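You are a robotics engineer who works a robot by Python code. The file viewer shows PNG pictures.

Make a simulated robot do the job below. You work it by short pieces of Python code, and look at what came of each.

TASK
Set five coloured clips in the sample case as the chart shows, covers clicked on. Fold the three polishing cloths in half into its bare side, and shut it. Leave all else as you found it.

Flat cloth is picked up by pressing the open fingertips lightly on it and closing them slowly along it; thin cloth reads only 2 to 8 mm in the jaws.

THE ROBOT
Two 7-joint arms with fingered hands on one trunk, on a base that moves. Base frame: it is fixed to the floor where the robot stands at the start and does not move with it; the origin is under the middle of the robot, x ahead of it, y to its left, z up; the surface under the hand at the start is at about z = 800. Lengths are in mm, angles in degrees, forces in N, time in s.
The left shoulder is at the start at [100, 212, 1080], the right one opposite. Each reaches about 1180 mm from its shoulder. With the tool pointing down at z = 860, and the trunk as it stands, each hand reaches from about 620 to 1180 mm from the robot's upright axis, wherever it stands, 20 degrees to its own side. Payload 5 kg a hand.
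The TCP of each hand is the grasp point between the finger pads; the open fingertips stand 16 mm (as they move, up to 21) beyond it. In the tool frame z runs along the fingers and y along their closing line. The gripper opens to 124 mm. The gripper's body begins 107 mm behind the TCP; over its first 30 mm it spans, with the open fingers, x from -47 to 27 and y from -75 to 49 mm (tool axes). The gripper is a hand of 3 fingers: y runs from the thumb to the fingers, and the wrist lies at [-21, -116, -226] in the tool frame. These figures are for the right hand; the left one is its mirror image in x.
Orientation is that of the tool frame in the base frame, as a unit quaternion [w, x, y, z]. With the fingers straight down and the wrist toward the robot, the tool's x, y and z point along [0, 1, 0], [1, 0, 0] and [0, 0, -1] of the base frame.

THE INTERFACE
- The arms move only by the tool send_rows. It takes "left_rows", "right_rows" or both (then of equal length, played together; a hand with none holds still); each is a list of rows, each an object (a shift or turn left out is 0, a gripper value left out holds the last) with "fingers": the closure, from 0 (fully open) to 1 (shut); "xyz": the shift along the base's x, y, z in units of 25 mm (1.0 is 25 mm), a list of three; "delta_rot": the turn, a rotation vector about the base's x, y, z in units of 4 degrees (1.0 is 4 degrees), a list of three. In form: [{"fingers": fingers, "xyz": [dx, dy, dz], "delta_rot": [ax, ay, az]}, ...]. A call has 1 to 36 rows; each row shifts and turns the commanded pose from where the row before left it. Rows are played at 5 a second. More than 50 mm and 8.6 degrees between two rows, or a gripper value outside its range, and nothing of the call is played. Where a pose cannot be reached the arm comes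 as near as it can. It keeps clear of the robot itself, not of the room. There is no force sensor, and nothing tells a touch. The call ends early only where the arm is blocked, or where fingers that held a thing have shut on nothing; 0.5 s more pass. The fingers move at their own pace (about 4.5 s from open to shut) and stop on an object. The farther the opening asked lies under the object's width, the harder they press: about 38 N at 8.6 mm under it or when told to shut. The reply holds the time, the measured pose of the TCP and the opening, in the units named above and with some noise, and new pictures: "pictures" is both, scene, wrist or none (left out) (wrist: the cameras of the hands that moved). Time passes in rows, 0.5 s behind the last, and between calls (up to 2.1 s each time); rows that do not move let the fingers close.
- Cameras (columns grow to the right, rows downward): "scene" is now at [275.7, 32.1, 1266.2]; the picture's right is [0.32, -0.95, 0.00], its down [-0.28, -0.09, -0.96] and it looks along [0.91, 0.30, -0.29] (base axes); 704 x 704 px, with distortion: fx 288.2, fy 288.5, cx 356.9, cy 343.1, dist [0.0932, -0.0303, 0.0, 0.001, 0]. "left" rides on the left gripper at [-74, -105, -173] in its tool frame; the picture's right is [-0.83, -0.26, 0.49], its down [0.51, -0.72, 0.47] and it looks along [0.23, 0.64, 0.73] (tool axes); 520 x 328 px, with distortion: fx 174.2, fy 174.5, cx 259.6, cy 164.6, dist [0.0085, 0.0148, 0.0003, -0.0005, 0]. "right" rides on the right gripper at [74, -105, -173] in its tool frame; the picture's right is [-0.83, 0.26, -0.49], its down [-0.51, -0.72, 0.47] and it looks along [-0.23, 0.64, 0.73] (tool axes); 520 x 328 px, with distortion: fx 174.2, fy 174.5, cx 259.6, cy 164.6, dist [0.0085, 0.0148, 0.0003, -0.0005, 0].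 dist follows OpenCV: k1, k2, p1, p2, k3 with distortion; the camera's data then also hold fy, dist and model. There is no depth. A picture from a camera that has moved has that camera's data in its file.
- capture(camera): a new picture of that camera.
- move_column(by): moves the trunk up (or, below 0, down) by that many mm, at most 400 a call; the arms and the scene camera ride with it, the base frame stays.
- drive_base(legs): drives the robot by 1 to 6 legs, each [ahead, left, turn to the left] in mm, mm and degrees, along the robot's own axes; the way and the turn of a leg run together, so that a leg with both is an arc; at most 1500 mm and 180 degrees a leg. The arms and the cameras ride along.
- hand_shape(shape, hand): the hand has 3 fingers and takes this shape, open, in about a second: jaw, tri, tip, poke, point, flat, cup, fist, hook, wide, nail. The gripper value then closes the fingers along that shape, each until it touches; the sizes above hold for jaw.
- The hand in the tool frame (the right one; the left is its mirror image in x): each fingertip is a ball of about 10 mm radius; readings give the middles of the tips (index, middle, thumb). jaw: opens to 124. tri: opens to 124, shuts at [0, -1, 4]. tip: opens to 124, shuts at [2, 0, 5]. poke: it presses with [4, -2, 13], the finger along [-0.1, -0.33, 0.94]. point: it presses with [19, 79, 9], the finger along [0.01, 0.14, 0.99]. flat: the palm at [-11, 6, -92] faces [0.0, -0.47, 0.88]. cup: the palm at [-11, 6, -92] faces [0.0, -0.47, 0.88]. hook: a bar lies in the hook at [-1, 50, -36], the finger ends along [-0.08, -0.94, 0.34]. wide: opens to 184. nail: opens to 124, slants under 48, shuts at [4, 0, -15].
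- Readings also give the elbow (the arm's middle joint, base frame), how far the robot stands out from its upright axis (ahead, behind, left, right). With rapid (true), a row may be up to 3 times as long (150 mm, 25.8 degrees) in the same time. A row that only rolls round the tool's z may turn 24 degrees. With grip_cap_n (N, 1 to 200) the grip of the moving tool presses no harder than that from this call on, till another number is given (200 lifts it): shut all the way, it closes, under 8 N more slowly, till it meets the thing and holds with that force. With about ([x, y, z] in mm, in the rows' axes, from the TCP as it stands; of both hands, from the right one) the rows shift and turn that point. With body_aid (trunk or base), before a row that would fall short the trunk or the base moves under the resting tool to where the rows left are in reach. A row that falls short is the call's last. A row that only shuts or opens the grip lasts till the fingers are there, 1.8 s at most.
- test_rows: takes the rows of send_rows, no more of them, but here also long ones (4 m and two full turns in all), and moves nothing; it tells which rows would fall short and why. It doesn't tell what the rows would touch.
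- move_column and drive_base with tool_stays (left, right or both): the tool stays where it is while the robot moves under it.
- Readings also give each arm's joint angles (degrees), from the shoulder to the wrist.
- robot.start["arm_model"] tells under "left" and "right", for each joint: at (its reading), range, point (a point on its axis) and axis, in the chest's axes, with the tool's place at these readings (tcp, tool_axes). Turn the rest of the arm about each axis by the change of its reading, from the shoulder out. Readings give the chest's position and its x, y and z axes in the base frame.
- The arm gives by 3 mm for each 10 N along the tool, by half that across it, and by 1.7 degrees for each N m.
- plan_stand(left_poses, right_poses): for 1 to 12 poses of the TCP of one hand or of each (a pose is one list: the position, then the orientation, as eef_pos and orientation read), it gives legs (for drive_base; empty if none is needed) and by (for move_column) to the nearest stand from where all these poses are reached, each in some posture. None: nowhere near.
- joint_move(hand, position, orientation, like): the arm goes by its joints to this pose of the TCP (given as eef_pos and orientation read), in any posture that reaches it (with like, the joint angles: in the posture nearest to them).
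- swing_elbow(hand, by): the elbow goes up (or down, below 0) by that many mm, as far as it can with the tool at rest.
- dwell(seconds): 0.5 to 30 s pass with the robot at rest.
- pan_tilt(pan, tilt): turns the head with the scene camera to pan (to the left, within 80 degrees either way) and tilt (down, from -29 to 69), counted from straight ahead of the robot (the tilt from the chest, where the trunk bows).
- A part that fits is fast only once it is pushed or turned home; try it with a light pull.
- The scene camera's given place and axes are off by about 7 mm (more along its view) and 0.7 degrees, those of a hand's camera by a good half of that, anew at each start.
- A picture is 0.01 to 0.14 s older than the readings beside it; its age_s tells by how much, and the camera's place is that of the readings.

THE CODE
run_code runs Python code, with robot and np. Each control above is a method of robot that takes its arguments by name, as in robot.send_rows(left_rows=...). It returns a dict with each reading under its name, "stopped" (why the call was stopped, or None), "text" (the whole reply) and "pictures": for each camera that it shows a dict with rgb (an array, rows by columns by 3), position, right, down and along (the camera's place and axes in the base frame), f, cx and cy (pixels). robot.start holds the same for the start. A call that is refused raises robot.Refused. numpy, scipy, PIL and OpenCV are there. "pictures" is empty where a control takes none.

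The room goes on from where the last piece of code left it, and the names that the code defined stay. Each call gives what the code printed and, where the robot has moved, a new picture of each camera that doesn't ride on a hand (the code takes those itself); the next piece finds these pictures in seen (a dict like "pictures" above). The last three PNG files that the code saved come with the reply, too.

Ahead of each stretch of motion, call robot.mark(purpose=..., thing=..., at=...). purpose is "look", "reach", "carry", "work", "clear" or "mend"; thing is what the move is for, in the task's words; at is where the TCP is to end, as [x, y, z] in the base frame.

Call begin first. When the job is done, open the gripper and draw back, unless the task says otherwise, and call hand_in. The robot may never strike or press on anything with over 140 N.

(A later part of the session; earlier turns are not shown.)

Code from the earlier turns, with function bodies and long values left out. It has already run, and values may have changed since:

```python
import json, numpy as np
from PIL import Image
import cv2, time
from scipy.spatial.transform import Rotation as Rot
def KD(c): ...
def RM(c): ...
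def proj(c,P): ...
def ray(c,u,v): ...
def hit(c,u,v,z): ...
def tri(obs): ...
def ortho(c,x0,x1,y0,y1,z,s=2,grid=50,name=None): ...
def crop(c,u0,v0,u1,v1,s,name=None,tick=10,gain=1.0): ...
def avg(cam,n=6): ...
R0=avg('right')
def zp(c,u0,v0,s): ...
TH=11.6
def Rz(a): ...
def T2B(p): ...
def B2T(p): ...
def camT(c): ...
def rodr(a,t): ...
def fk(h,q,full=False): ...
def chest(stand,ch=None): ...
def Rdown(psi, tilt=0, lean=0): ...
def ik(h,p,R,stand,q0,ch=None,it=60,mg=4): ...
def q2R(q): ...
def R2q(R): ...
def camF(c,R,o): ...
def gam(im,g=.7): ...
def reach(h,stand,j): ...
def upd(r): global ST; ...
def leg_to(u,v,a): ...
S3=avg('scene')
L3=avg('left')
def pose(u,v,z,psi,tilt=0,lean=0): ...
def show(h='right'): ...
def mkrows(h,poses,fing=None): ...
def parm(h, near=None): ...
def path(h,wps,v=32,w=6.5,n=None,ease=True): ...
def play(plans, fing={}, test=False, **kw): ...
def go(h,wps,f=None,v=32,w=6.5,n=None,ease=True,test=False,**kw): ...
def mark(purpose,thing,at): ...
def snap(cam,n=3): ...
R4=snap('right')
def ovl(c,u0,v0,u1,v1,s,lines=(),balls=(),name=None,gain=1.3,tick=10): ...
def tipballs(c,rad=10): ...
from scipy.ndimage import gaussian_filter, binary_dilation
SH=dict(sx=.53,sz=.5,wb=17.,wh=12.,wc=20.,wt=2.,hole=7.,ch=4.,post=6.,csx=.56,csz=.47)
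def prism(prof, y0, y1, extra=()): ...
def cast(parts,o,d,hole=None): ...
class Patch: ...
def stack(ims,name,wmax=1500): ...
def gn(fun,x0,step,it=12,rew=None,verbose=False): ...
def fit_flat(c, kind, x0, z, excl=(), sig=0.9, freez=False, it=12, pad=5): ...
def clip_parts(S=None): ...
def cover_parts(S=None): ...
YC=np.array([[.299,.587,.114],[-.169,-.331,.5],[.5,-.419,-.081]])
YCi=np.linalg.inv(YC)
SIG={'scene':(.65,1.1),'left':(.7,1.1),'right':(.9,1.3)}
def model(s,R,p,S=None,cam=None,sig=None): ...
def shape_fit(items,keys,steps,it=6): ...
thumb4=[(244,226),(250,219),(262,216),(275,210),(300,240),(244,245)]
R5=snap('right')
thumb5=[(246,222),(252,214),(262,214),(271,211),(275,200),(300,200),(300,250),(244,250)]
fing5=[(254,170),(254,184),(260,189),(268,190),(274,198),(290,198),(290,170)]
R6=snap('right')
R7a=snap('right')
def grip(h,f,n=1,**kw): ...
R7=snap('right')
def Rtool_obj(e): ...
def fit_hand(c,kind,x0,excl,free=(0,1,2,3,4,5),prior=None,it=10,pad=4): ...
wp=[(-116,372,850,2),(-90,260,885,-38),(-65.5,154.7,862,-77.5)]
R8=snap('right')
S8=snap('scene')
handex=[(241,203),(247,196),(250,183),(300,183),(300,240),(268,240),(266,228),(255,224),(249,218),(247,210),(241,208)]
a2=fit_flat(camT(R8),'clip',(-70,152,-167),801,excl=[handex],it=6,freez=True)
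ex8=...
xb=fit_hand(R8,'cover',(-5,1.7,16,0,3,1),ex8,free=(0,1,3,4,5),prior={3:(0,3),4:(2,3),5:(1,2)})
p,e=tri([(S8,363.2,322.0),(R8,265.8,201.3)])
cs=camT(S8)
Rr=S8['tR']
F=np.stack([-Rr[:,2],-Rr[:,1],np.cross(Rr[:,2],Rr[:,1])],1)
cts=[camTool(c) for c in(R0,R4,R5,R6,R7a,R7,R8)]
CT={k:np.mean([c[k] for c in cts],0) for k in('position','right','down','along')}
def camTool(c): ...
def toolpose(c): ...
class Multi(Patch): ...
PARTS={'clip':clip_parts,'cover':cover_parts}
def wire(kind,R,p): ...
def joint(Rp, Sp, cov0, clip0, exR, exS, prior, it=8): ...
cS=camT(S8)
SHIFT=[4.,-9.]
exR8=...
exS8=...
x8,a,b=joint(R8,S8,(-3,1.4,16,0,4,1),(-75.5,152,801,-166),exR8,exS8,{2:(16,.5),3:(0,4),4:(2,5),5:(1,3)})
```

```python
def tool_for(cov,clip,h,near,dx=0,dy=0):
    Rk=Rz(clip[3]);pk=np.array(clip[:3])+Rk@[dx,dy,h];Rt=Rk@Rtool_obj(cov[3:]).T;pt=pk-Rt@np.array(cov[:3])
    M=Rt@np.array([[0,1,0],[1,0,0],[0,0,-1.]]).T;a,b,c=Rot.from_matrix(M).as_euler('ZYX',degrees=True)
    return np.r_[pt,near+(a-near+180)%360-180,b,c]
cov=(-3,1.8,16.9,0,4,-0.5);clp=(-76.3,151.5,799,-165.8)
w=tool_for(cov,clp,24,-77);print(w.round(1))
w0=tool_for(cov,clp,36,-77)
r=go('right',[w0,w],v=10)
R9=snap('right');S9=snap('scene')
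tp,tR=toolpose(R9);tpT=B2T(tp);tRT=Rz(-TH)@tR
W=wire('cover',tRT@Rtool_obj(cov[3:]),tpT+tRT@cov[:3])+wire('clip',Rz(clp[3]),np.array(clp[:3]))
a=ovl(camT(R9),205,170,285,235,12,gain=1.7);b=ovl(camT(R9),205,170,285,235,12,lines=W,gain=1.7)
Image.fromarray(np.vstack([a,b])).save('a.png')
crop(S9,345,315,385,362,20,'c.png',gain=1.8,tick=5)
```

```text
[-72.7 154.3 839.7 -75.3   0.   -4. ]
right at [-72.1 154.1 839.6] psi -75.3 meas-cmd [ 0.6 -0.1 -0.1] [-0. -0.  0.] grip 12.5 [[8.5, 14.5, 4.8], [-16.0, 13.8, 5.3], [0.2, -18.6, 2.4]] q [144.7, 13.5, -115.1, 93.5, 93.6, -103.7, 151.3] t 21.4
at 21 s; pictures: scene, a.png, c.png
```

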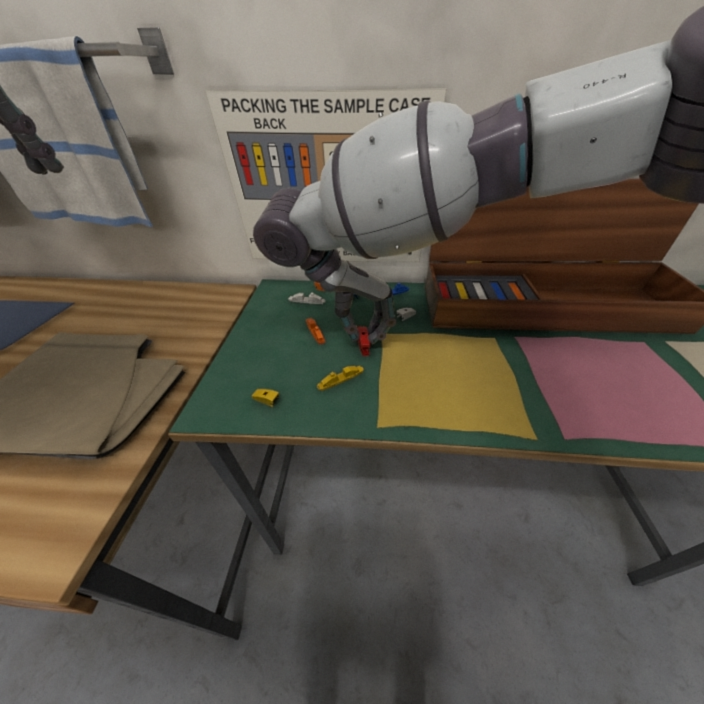

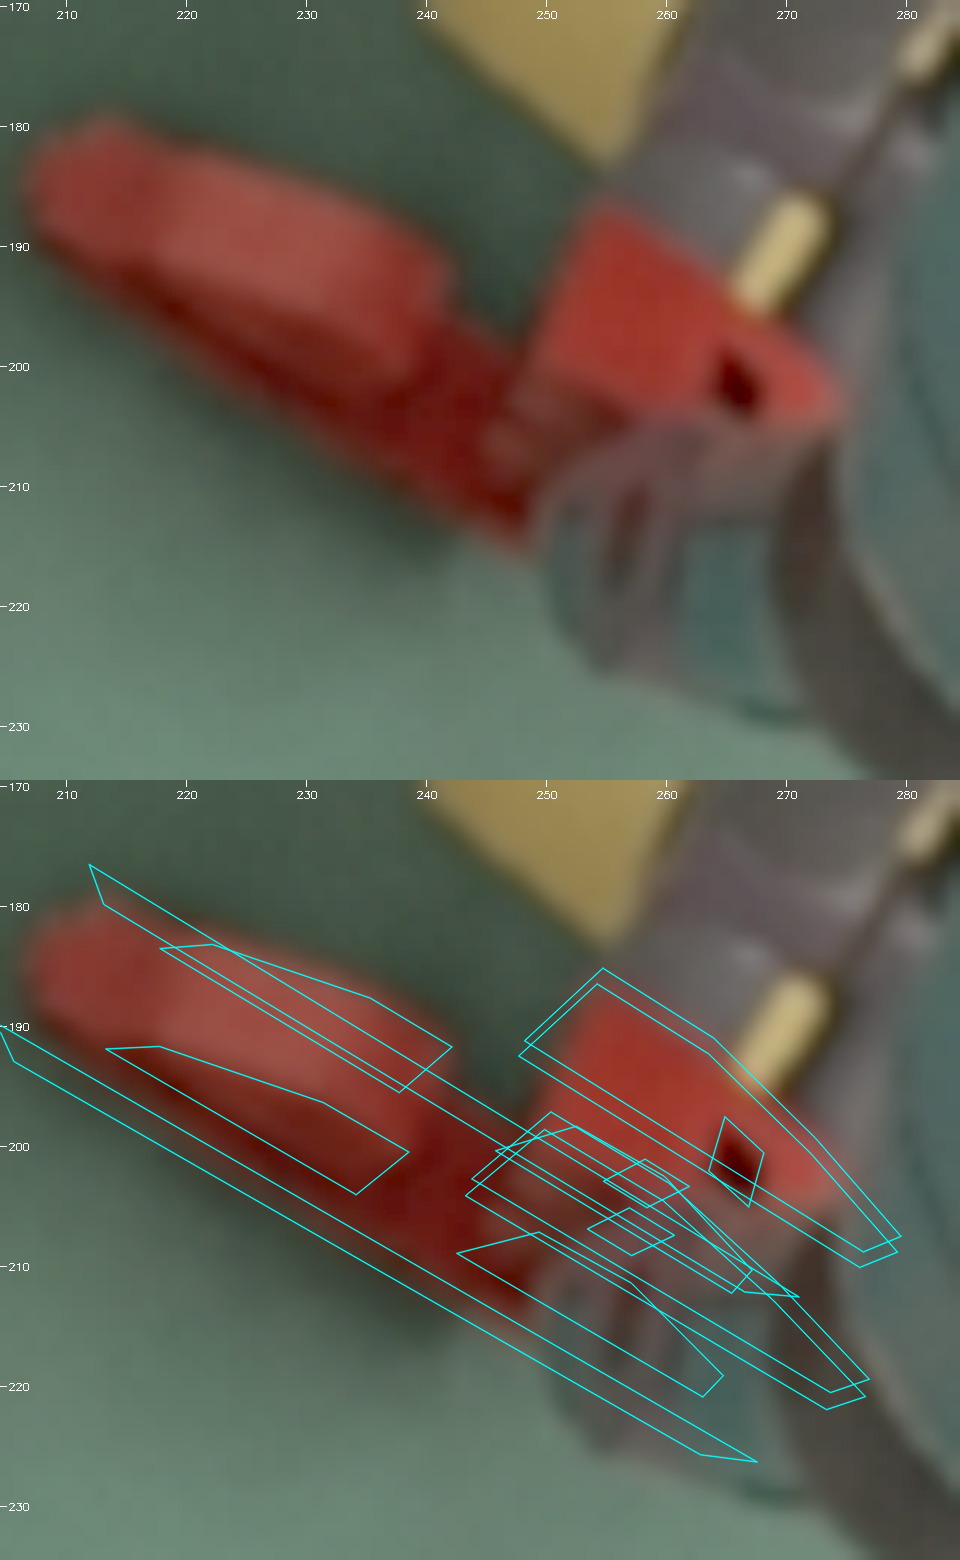

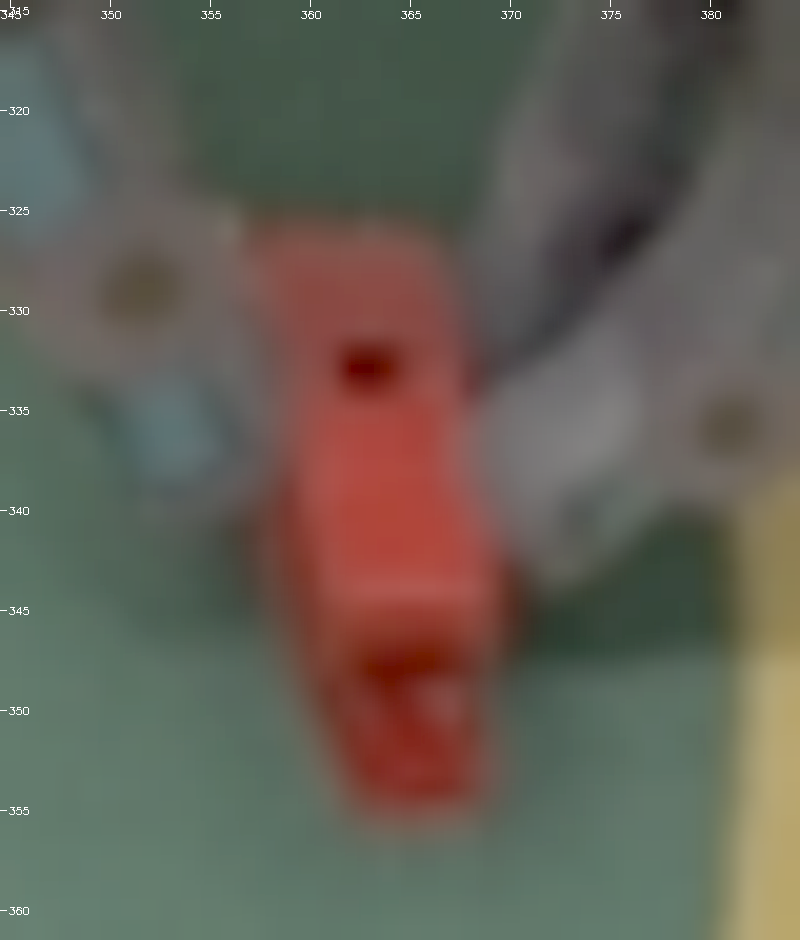

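```python
exR9=[[(249,211),(256,205),(262,203),(272,205),(275,196),(300,200),(300,250),(250,240),(248,216)],[(238,170),(252,186),(253,185.5),(256,185.5),(264,191),(267,195),(274,199),(290,198),(290,170)]]
exS9=[[(340,310),(356,323),(357,330),(359,337),(356,341),(340,343)],[(368,315),(368,330),(367,337),(370,343),(371,348),(390,348),(390,315)]]
SHIFT=[5,-6]
x9,a,b=joint(R9,S9,(-3,1.4,16.5,0,4,0),(-75.5,151,799,-166),exR9,exS9,{2:(16,.5),3:(0,4),4:(3,5),5:(0,3)})
stack([a.view(7),b.view(10)],'a.png')
print(B2T(toolpose(R9)[0]).round(1),B2T(toolpose(R8)[0]).round(1))
```

```text
cover in tool [-3.6  0.  15.3 -0.4  0.2 -2.9] clip [ -75.7  152.9  801.4 -166.4] scene shift [ 3.7 -6.1] rms 2.97 sd [0.2 0.3 0.3 1.1 0.6 0.6 0.1 0.3 0.4 0.2 0.3 0.3]
cover in clip axes [ 1.5 -1.  23.2] [-0.3 -3.8 -1.7] hole [ 0.4 -0.8 40.2]
[-72.9 154.7 839.5] [-65.8 154.5 861.5]
at 21 s; pictures: a.png
```

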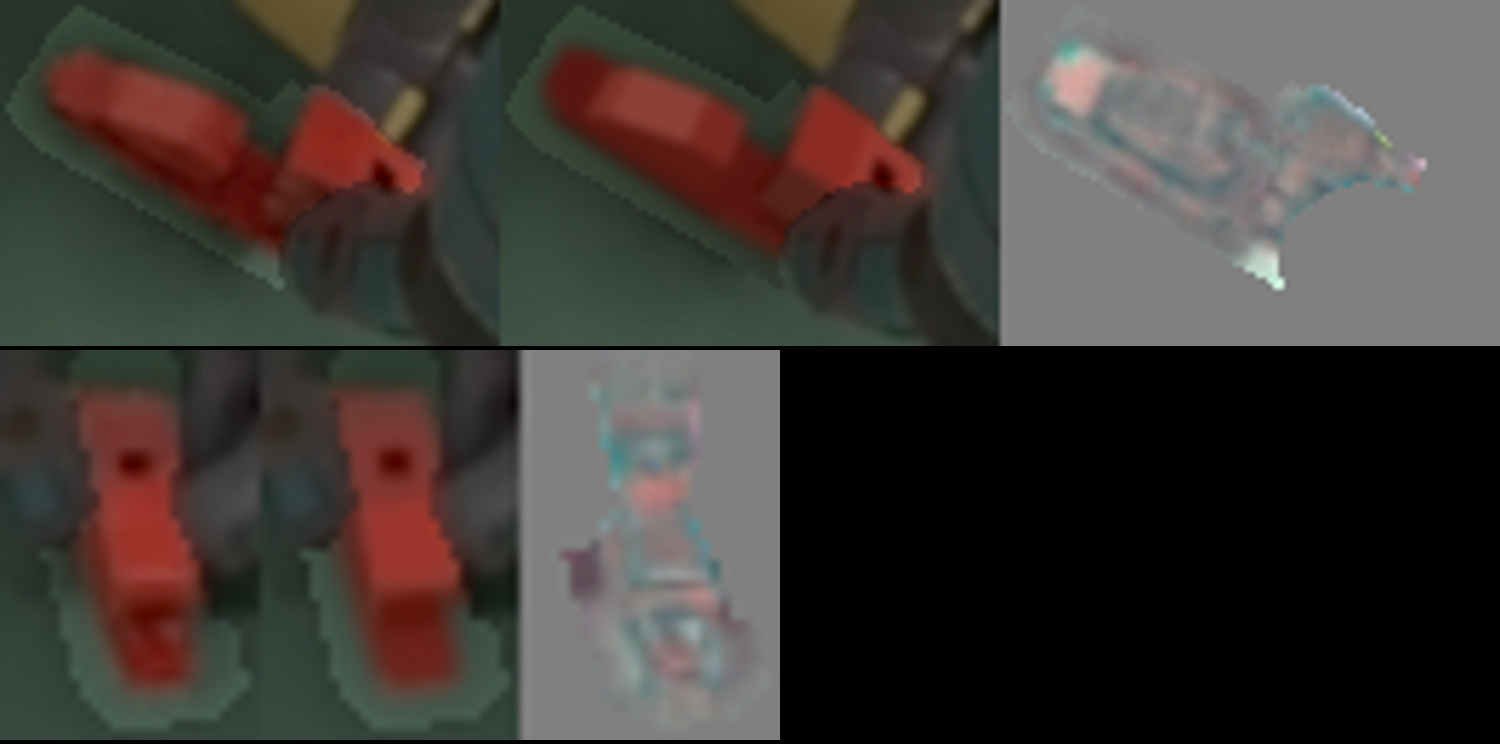

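```python
SH.update(wcb=18.,xn=-14.,hn=12.,sb=0.5,x1=-7.8,x2=10.,h1=19.4)
def cover_parts(S=None):
    S=S or SH;top=[(S['xf'],S['hf']),(S['x1'],S['h1']),(S['x2'],S['hm']),(S['xb'],S['hb'])];w=S['wc']/2;t=S['wt']
    prof=[(S['xfb'],0)]+top+[(S['xb']+S['sb'],0)]
    k=(S['wc']-S['wcb'])/2/(S['xb']-S['xf']);fl=(S['wl']-S['wc'])/2/S['hf']
    n=np.array([k,1,fl]);d=w+k*S['xf']+fl*S['hf'];s_=np.linalg.norm(n)
    oL=np.r_[n,d]/s_;oR=oL*[1,-1,1,1];iL=-oL+[0,0,0,t];iR=-oR+[0,0,0,t];W_=w+4
    P_=[prism(prof,0,W_,[oL,iL]),prism(prof,-W_,0,[oR,iR])]
    inn=[-iL,-iR]
    for a,b in zip(top,top[1:]): P_.append(prism([a,b,(b[0],b[1]-t),(a[0],a[1]-t)],-W_,W_,inn))
    P_.append(prism([(S['xb']-t,0),(S['xb']-t,S['hb']-.1),(S['xb'],S['hb']-.1),(S['xb']+S['sb'],0)],-W_,W_,inn))
    return [(pl,np.c_[v[:,0],np.clip(v[:,1],-w,w),v[:,2]]) for pl,v in P_]
PARTS['cover']=cover_parts
def cast(parts,o,d,hole=None):
    tb=np.full(len(d),np.inf);lab=np.zeros(len(d),int);k=1;st=[]
    for ip,(pl,_) in enumerate(parts):
        den=d@pl[:,:3].T;num=pl[:,3]-pl[:,:3]@o
        den=np.where(np.abs(den)<1e-9,1e-9,den);t=num/den
        tin=np.where(den<0,t,-np.inf);j=tin.argmax(1);t0=tin.max(1);t1=np.where(den>0,t,np.inf).min(1)
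        m=(t0<t1)&(t0<tb);tb[m]=t0[m];lab[m]=k+j[m];st.append(k);k+=len(pl)
    P_=o+d*np.where(np.isfinite(tb),tb,0)[:,None]
    if hole:
        isroof=np.zeros(len(d),bool)
        for s in range(3):
            m=(lab==st[0]+1+s)|(lab==st[1]+1+s)|(lab==st[2+s]);lab[m]=2+s;isroof|=m
        lab[(lab==st[0]+4)|(lab==st[1]+4)|(lab==st[4]+1)]=st[5]+2
        lab[isroof&(np.abs(P_[:,0])<hole/2)&(np.abs(P_[:,1])<hole/2)]=k
    else:
        m=lab==4;lab[m&(P_[:,0]<-45)]=k;lab[m&(P_[:,0]>15)]=k+1
    return lab,k+2,tb
pts,X=shape_fit([(R4,'cover',(-220.5,317,72),800,()),(S3,'cover',(-226,323,71),792.5,()),(L3,'cover',(-223,321,72),792.5,()),(S3,'cover',(-125,375,-84),792.5,()),(L3,'cover',(45,56,-50),792.5,()),(S3,'cover',(45,59,-48),792.5,()),(R4,'cover',(-119,369,-85),801,[thumb4]),(R6,'cover',(-117,370,-84),801,[thumb5,fing5]),(S3,'cover',(160,282,-112),792.5,[[(300,270),(340,270),(340,281),(300,280)]])],
 ['wc','wcb','wl','xf','xb','xfb','hf','h1','hb','hm','hole'],[.4,.4,.4,.4,.4,.5,.4,.4,.4,.4,.4],it=7)
stack([p.view(5) for p in pts],'b.png')
x9,a,b=joint(R9,S9,(-3.6,0.5,15.5,0,2,-1),(-75.7,152.9,801,-166.4),exR9,exS9,{2:(16,.5),3:(0,4),4:(2,5),5:(0,3)})
stack([a.view(7),b.view(10)],'a.png')
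```

```text
2.662978797507971 {'wc': np.float64(20.67), 'wcb': np.float64(16.71), 'wl': np.float64(20.98), 'xf': np.float64(-21.82), 'xb': np.float64(27.28), 'xfb': np.float64(-16.8), 'hf': np.float64(20.21), 'h1': np.float64(20.76), 'hb': np.float64(8.92), 'hm': np.float64(16.3), 'hole': np.float64(6.49)}
[-220.5  319.2   70.6  800. ]
[-227.1  323.4   71.2  792.5]
[-222.8  322.    71.   792.5]
[-126.8  373.7  -85.3  792.5]
[ 45.5  57.3 -50.5 792.5]
[ 43.9  59.4 -48.7 792.5]
[-119.6  370.1  -85.   801. ]
[-118.5  370.3  -83.   801. ]
[ 157.9  281.2 -108.6  792.5]
cover in tool [-2.8  0.  16.3  0.3  2.1 -2. ] clip [ -75.8  153.9  803.5 -166.4] scene shift [ 3.5 -6.7] rms 2.70 sd [0.2 0.3 0.3 0.8 0.5 0.5 0.1 0.3 0.4 0.2 0.2 0.3]
cover in clip axes [ 0.9 -0.  20. ] [ 0.4 -1.9 -0.8] hole [ 0.3 -0.1 37. ]
at 21 s; pictures: b.png, a.png
```

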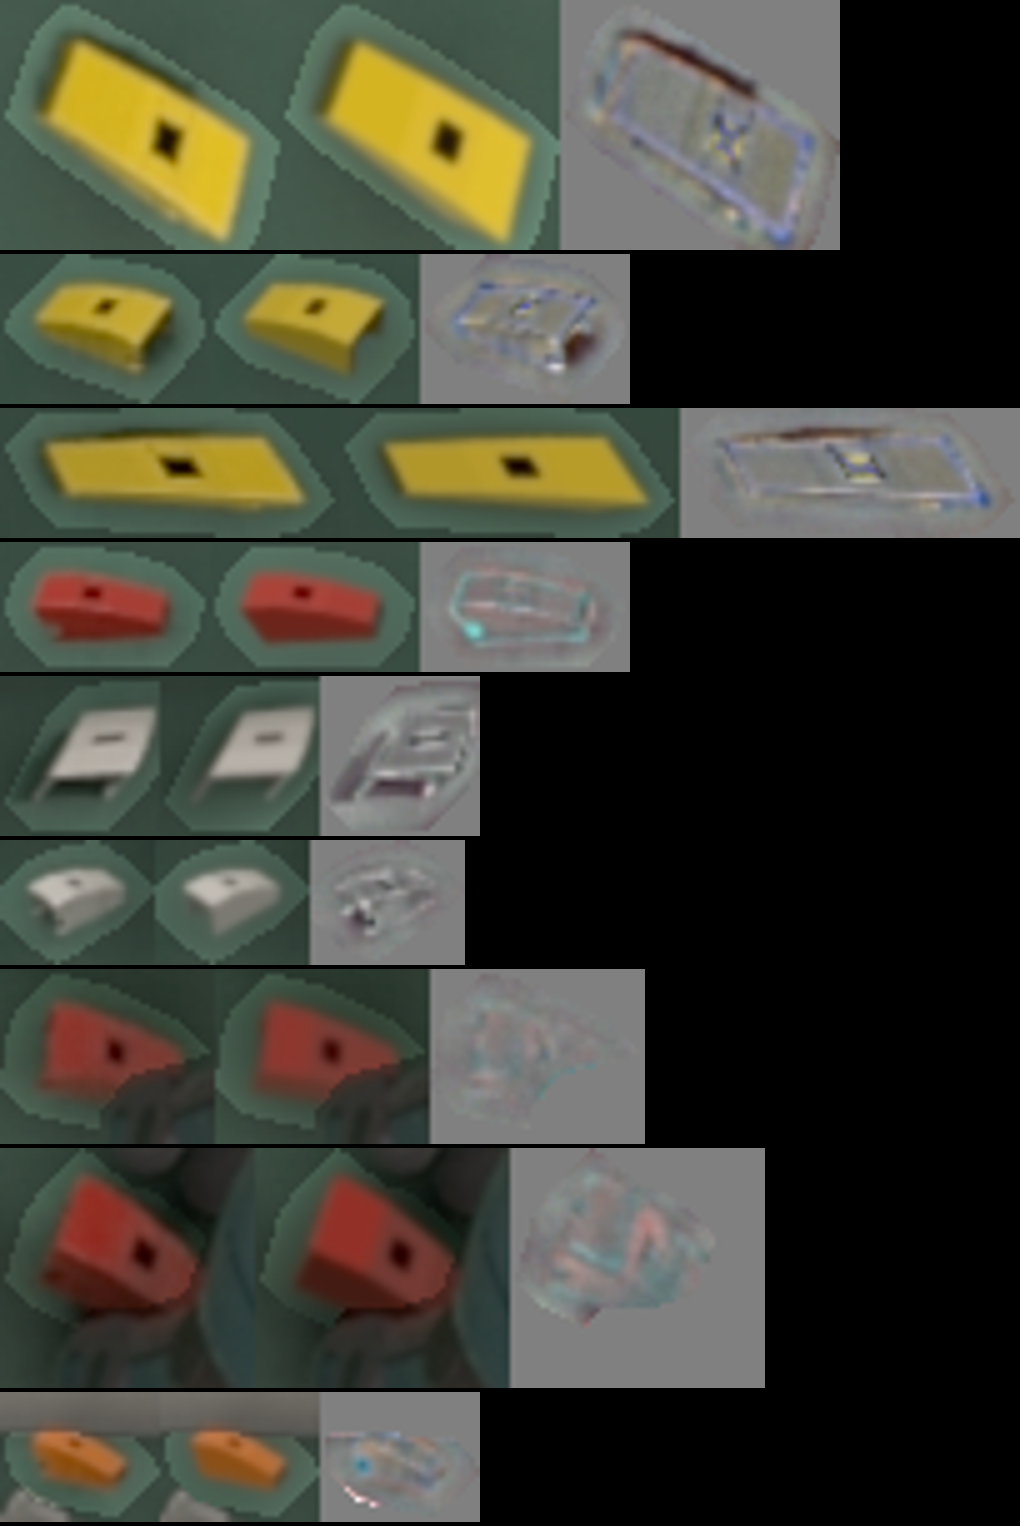

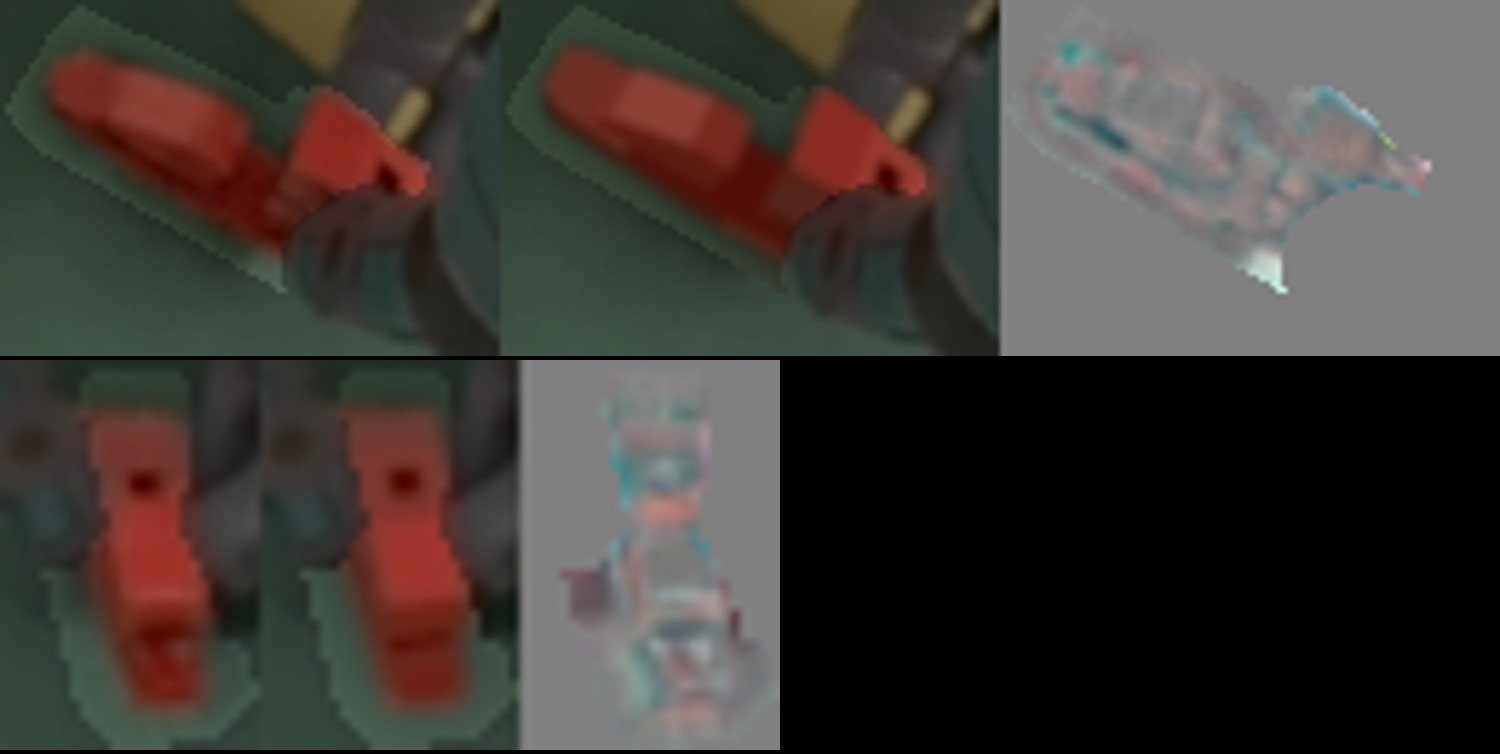

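```python
mark('work','red cover',(-72.3,154.3,824))
r=go('right',[(-72.3,154.3,826,-75,0,-2.7)],n=4,ease=False)
R10=snap('right');S10=snap('scene')
def two(Rp,Sp,box,name='a.png',hb=(200,160,285,235)):
    a=crop(Rp,*hb,10,gain=1.7);s=max(1,int(a.shape[0]/(box[3]-box[1])));b=crop(Sp,*box,s,gain=1.7)
    H=max(a.shape[0],b.shape[0]);Image.fromarray(np.hstack([np.pad(i,((0,H-i.shape[0]),(0,0),(0,0))) for i in(a,b)])).save(name)
two(R10,S10,(340,315,390,362))
```

```text
right at [-71.8 154.7 826.3] psi -74.6 meas-cmd [0.5 0.4 0.3] [ 0.2  0.  -0.4] grip 12.5 [[8.5, 14.5, 4.8], [-16.0, 13.8, 5.3], [0.1, -18.7, 2.6]] q [143.9, 13.7, -115.5, 94.5, 91.8, -102.4, 152.5] t 22.7
at 23 s; pictures: scene, a.png
```

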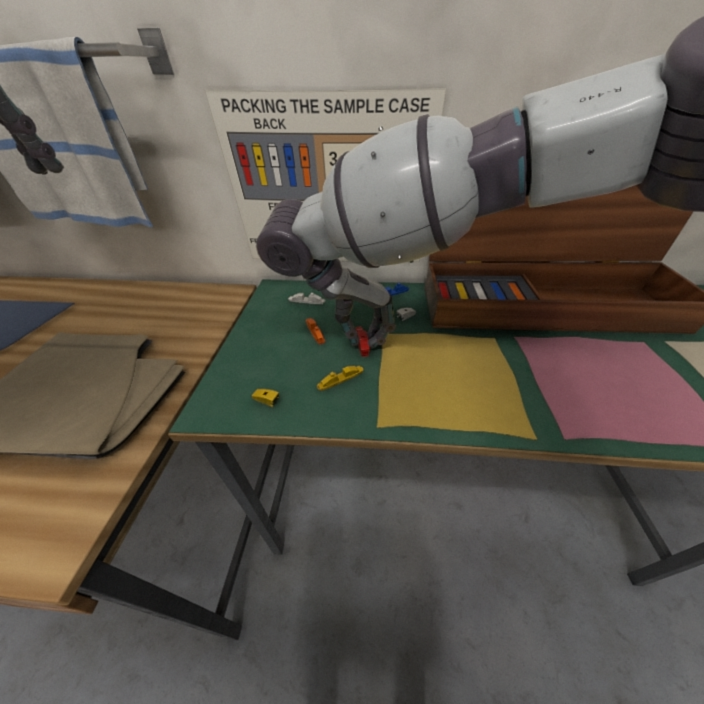

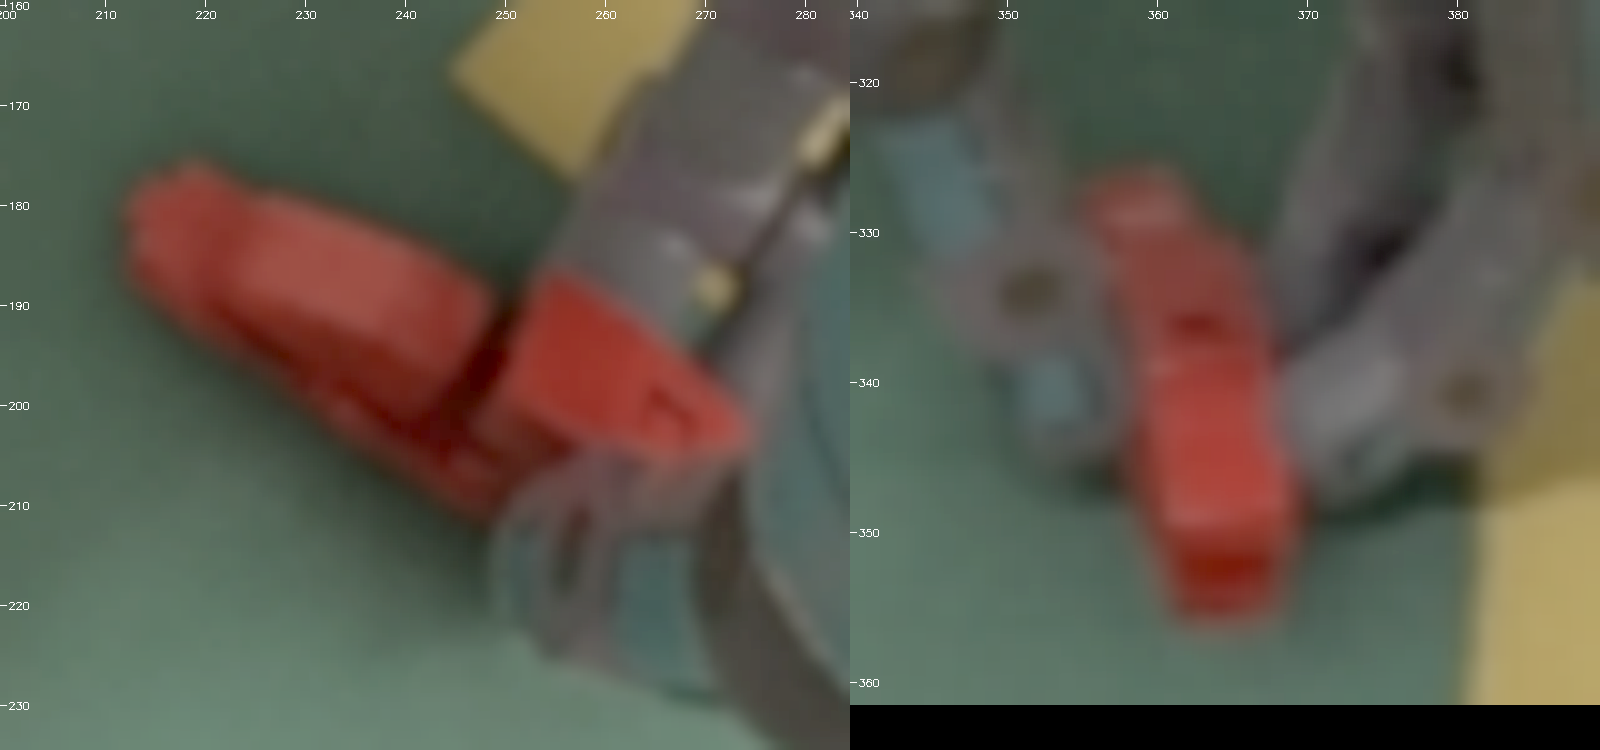

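```python
PP=[]
for z in(821,816):
    r=go('right',[(-72.3,154.3,z,-75,0,-2.7)],n=2,ease=False)
    PP.append((snap('right'),snap('scene')))
two(*PP[0],(340,315,390,362),'a.png');two(*PP[1],(340,315,390,362),'b.png')
```

```text
right at [-72.2 154.8 825.3] psi -74.8 meas-cmd [0.1 0.5 4.3] [ 0.1  0.3 -0.2] grip 12.9 [[8.4, 15.0, 4.5], [-15.9, 13.3, 3.8], [-0.2, -18.6, 2.9]] q [144.4, 13.4, -116.3, 94.5, 92.2, -101.6, 152.8] t 23.5
right at [-72.  154.5 824.3] psi -74.8 meas-cmd [0.3 0.2 8.3] [ 0.1  0.3 -0.2] grip 13.7 [[8.4, 14.3, 3.9], [-15.9, 13.3, 3.8], [-0.2, -18.6, 2.9]] q [144.2, 13.4, -116.3, 94.5, 92.0, -101.6, 152.8] t 24.1
at 25 s; pictures: scene, a.png, b.png
```

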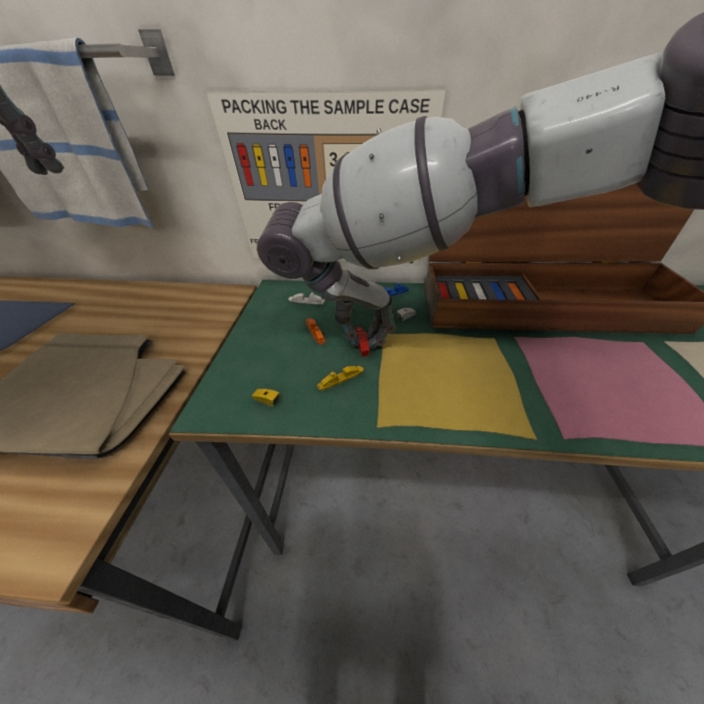

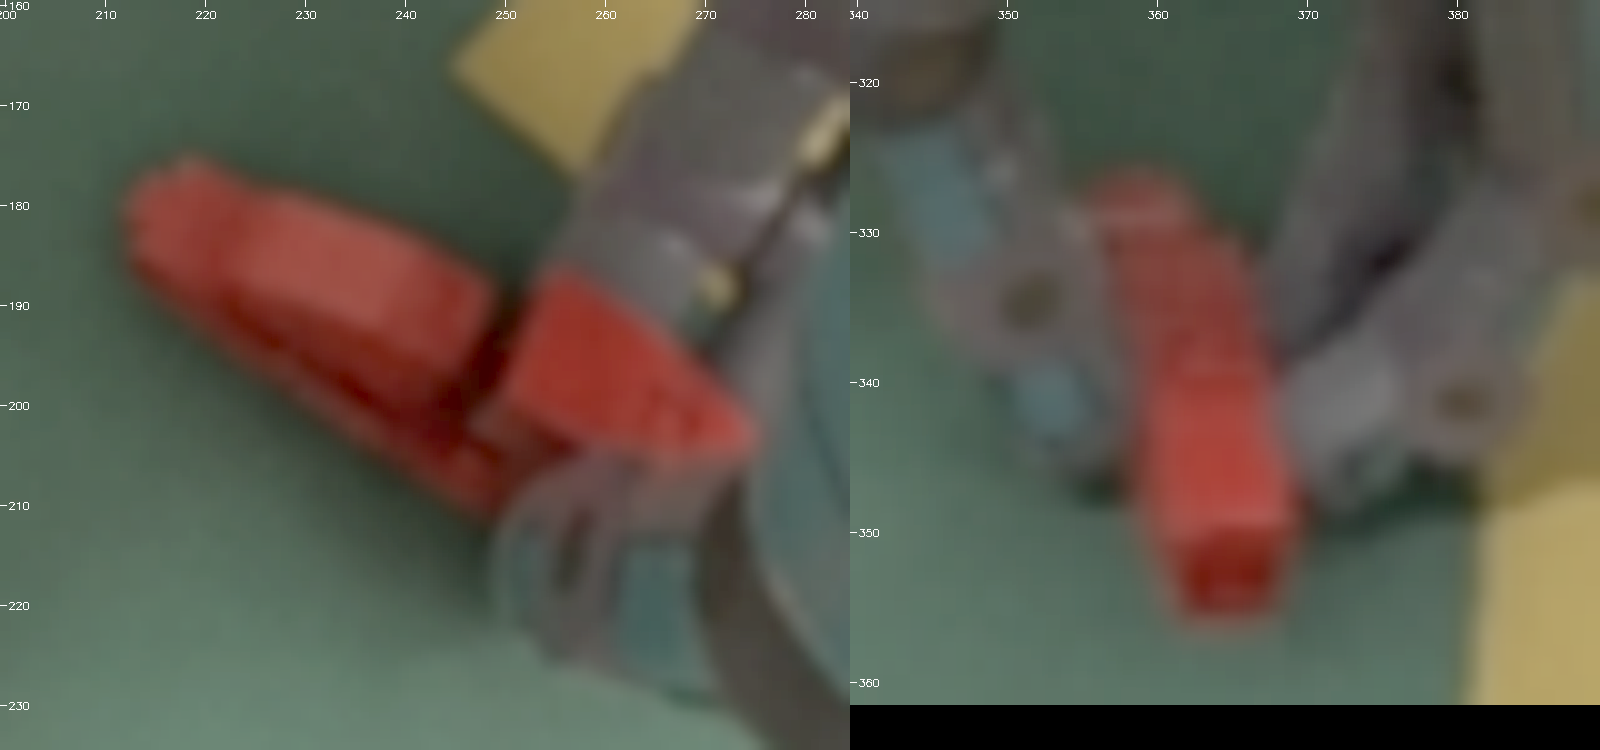

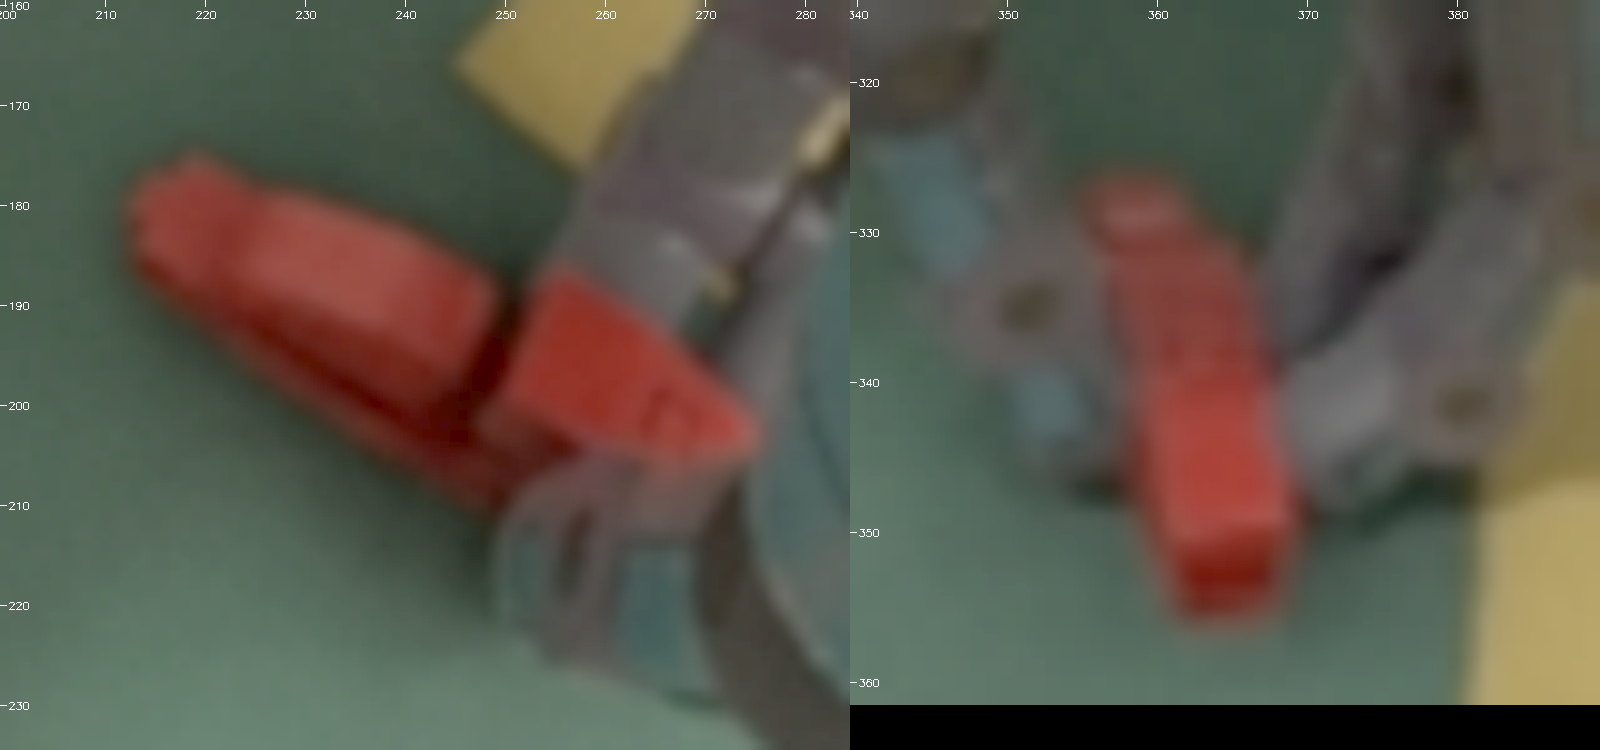

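```python
r=go('right',[(-72.3,154.3,809,-75,0,-2.7)],n=2,ease=False)
PP.append((snap('right'),snap('scene')))
two(*PP[2],(340,315,390,362),'a.png')
Image.fromarray(np.hstack([crop(c,240,180,280,215,10,gain=1.7) for c in(R10,PP[0][0],PP[1][0],PP[2][0])])).save('b.png')
```

```text
right at [-72.2 154.8 822.9] psi -74.8 meas-cmd [ 0.1  0.5 13.9] [ 0.1  0.6 -0.2] grip 14.1 [[8.4, 14.3, 3.9], [-15.0, 13.0, 3.1], [-0.2, -18.6, 2.9]] q [144.0, 13.4, -116.3, 94.4, 91.7, -101.5, 153.0] t 25.8
at 26 s; pictures: scene, a.png, b.png
```

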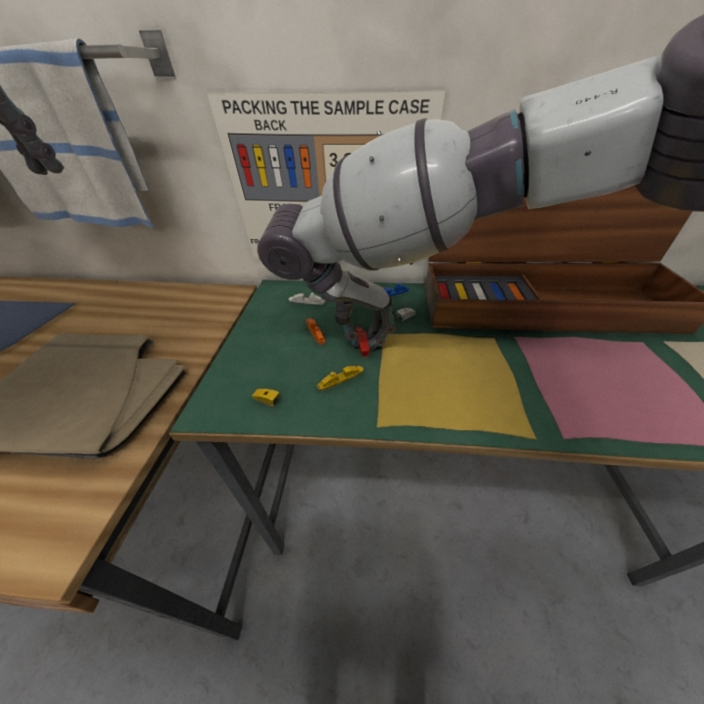

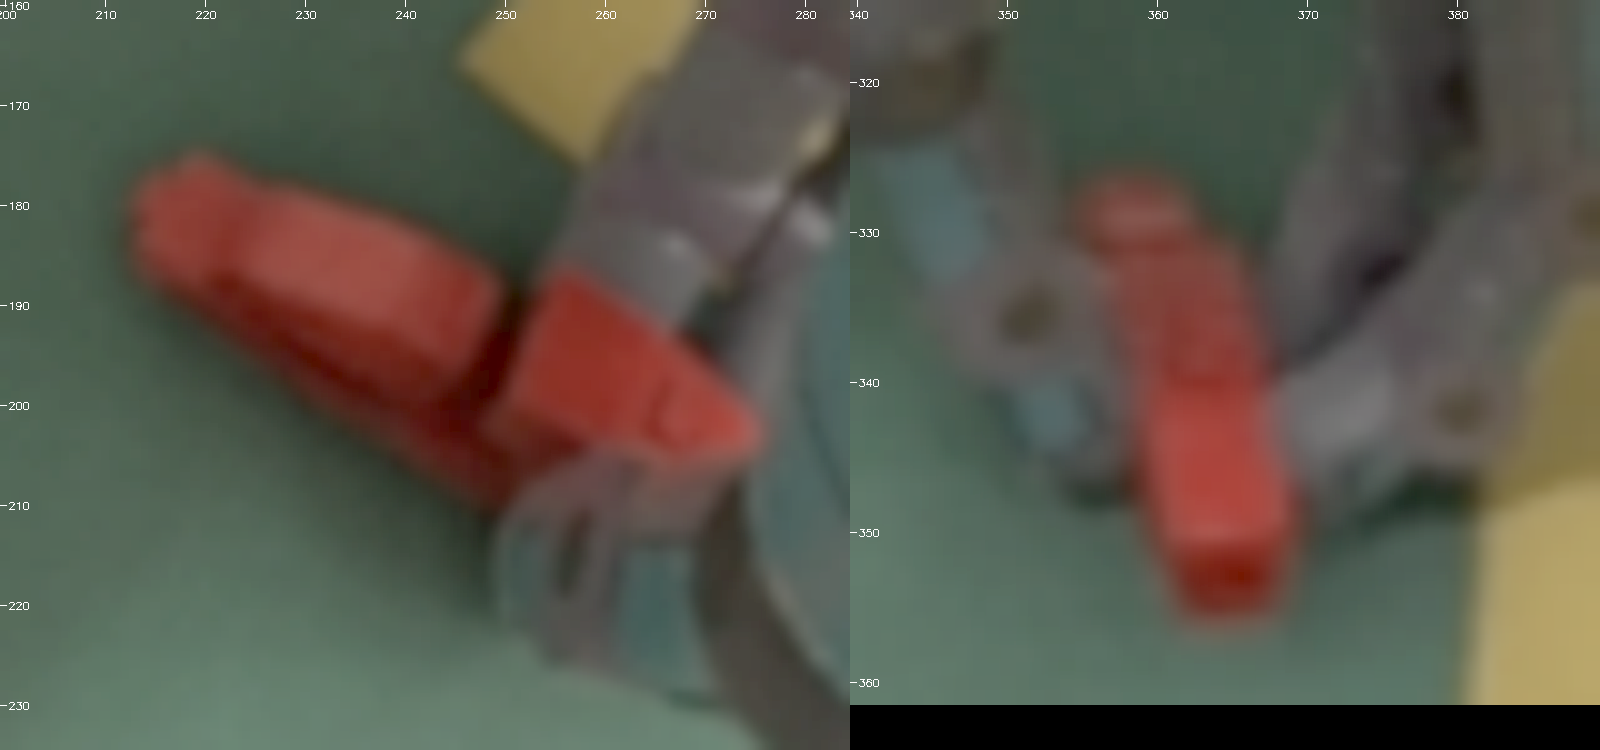

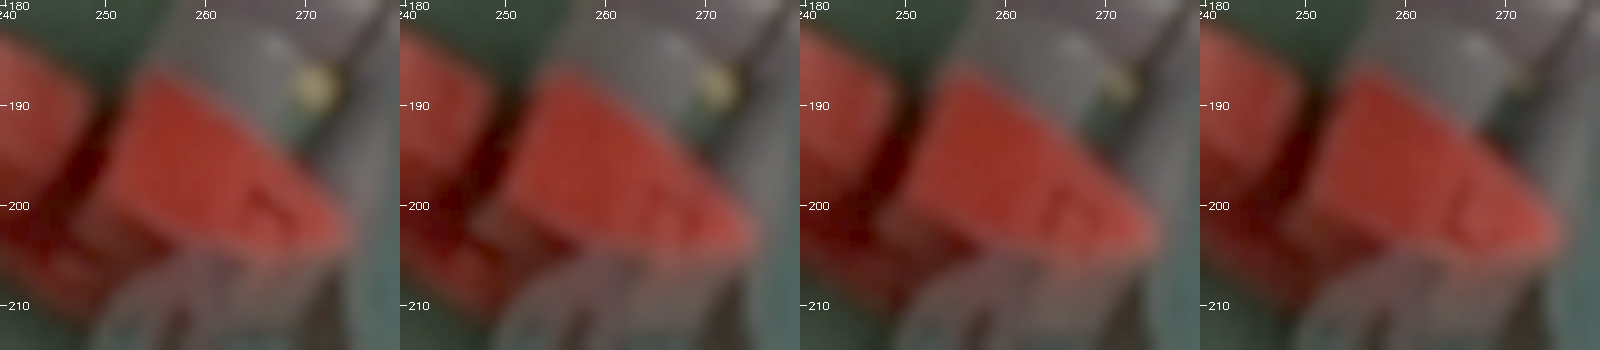

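```python
mark('work','red cover',(-72.3,154.3,875))
r=go('right',[(-72.3,154.3,826,-75,0,-2.7),(-72.3,154.3,875,-70,0,-2.7)],n=6)
R11=snap('right');S11=snap('scene')
two(R11,S11,(335,290,395,362),'a.png')
Image.fromarray(gam(R11['rgb'])).resize((1560,984),Image.BICUBIC).save('b.png')
crop(S11,420,250,560,340,10,'c.png',gain=1.7)
```

```text
right at [-72.4 154.2 875.1] psi -70.1 meas-cmd [-0.1 -0.1  0.1] [0.2 0.3 0.1] grip 13.7 [[8.3, 14.8, 3.8], [-14.7, 14.1, 3.6], [-0.2, -18.6, 2.9]] q [147.7, 14.9, -114.1, 96.4, 92.0, -103.1, 147.7] t 28.1
at 28 s; pictures: scene, a.png, b.png, c.png
```

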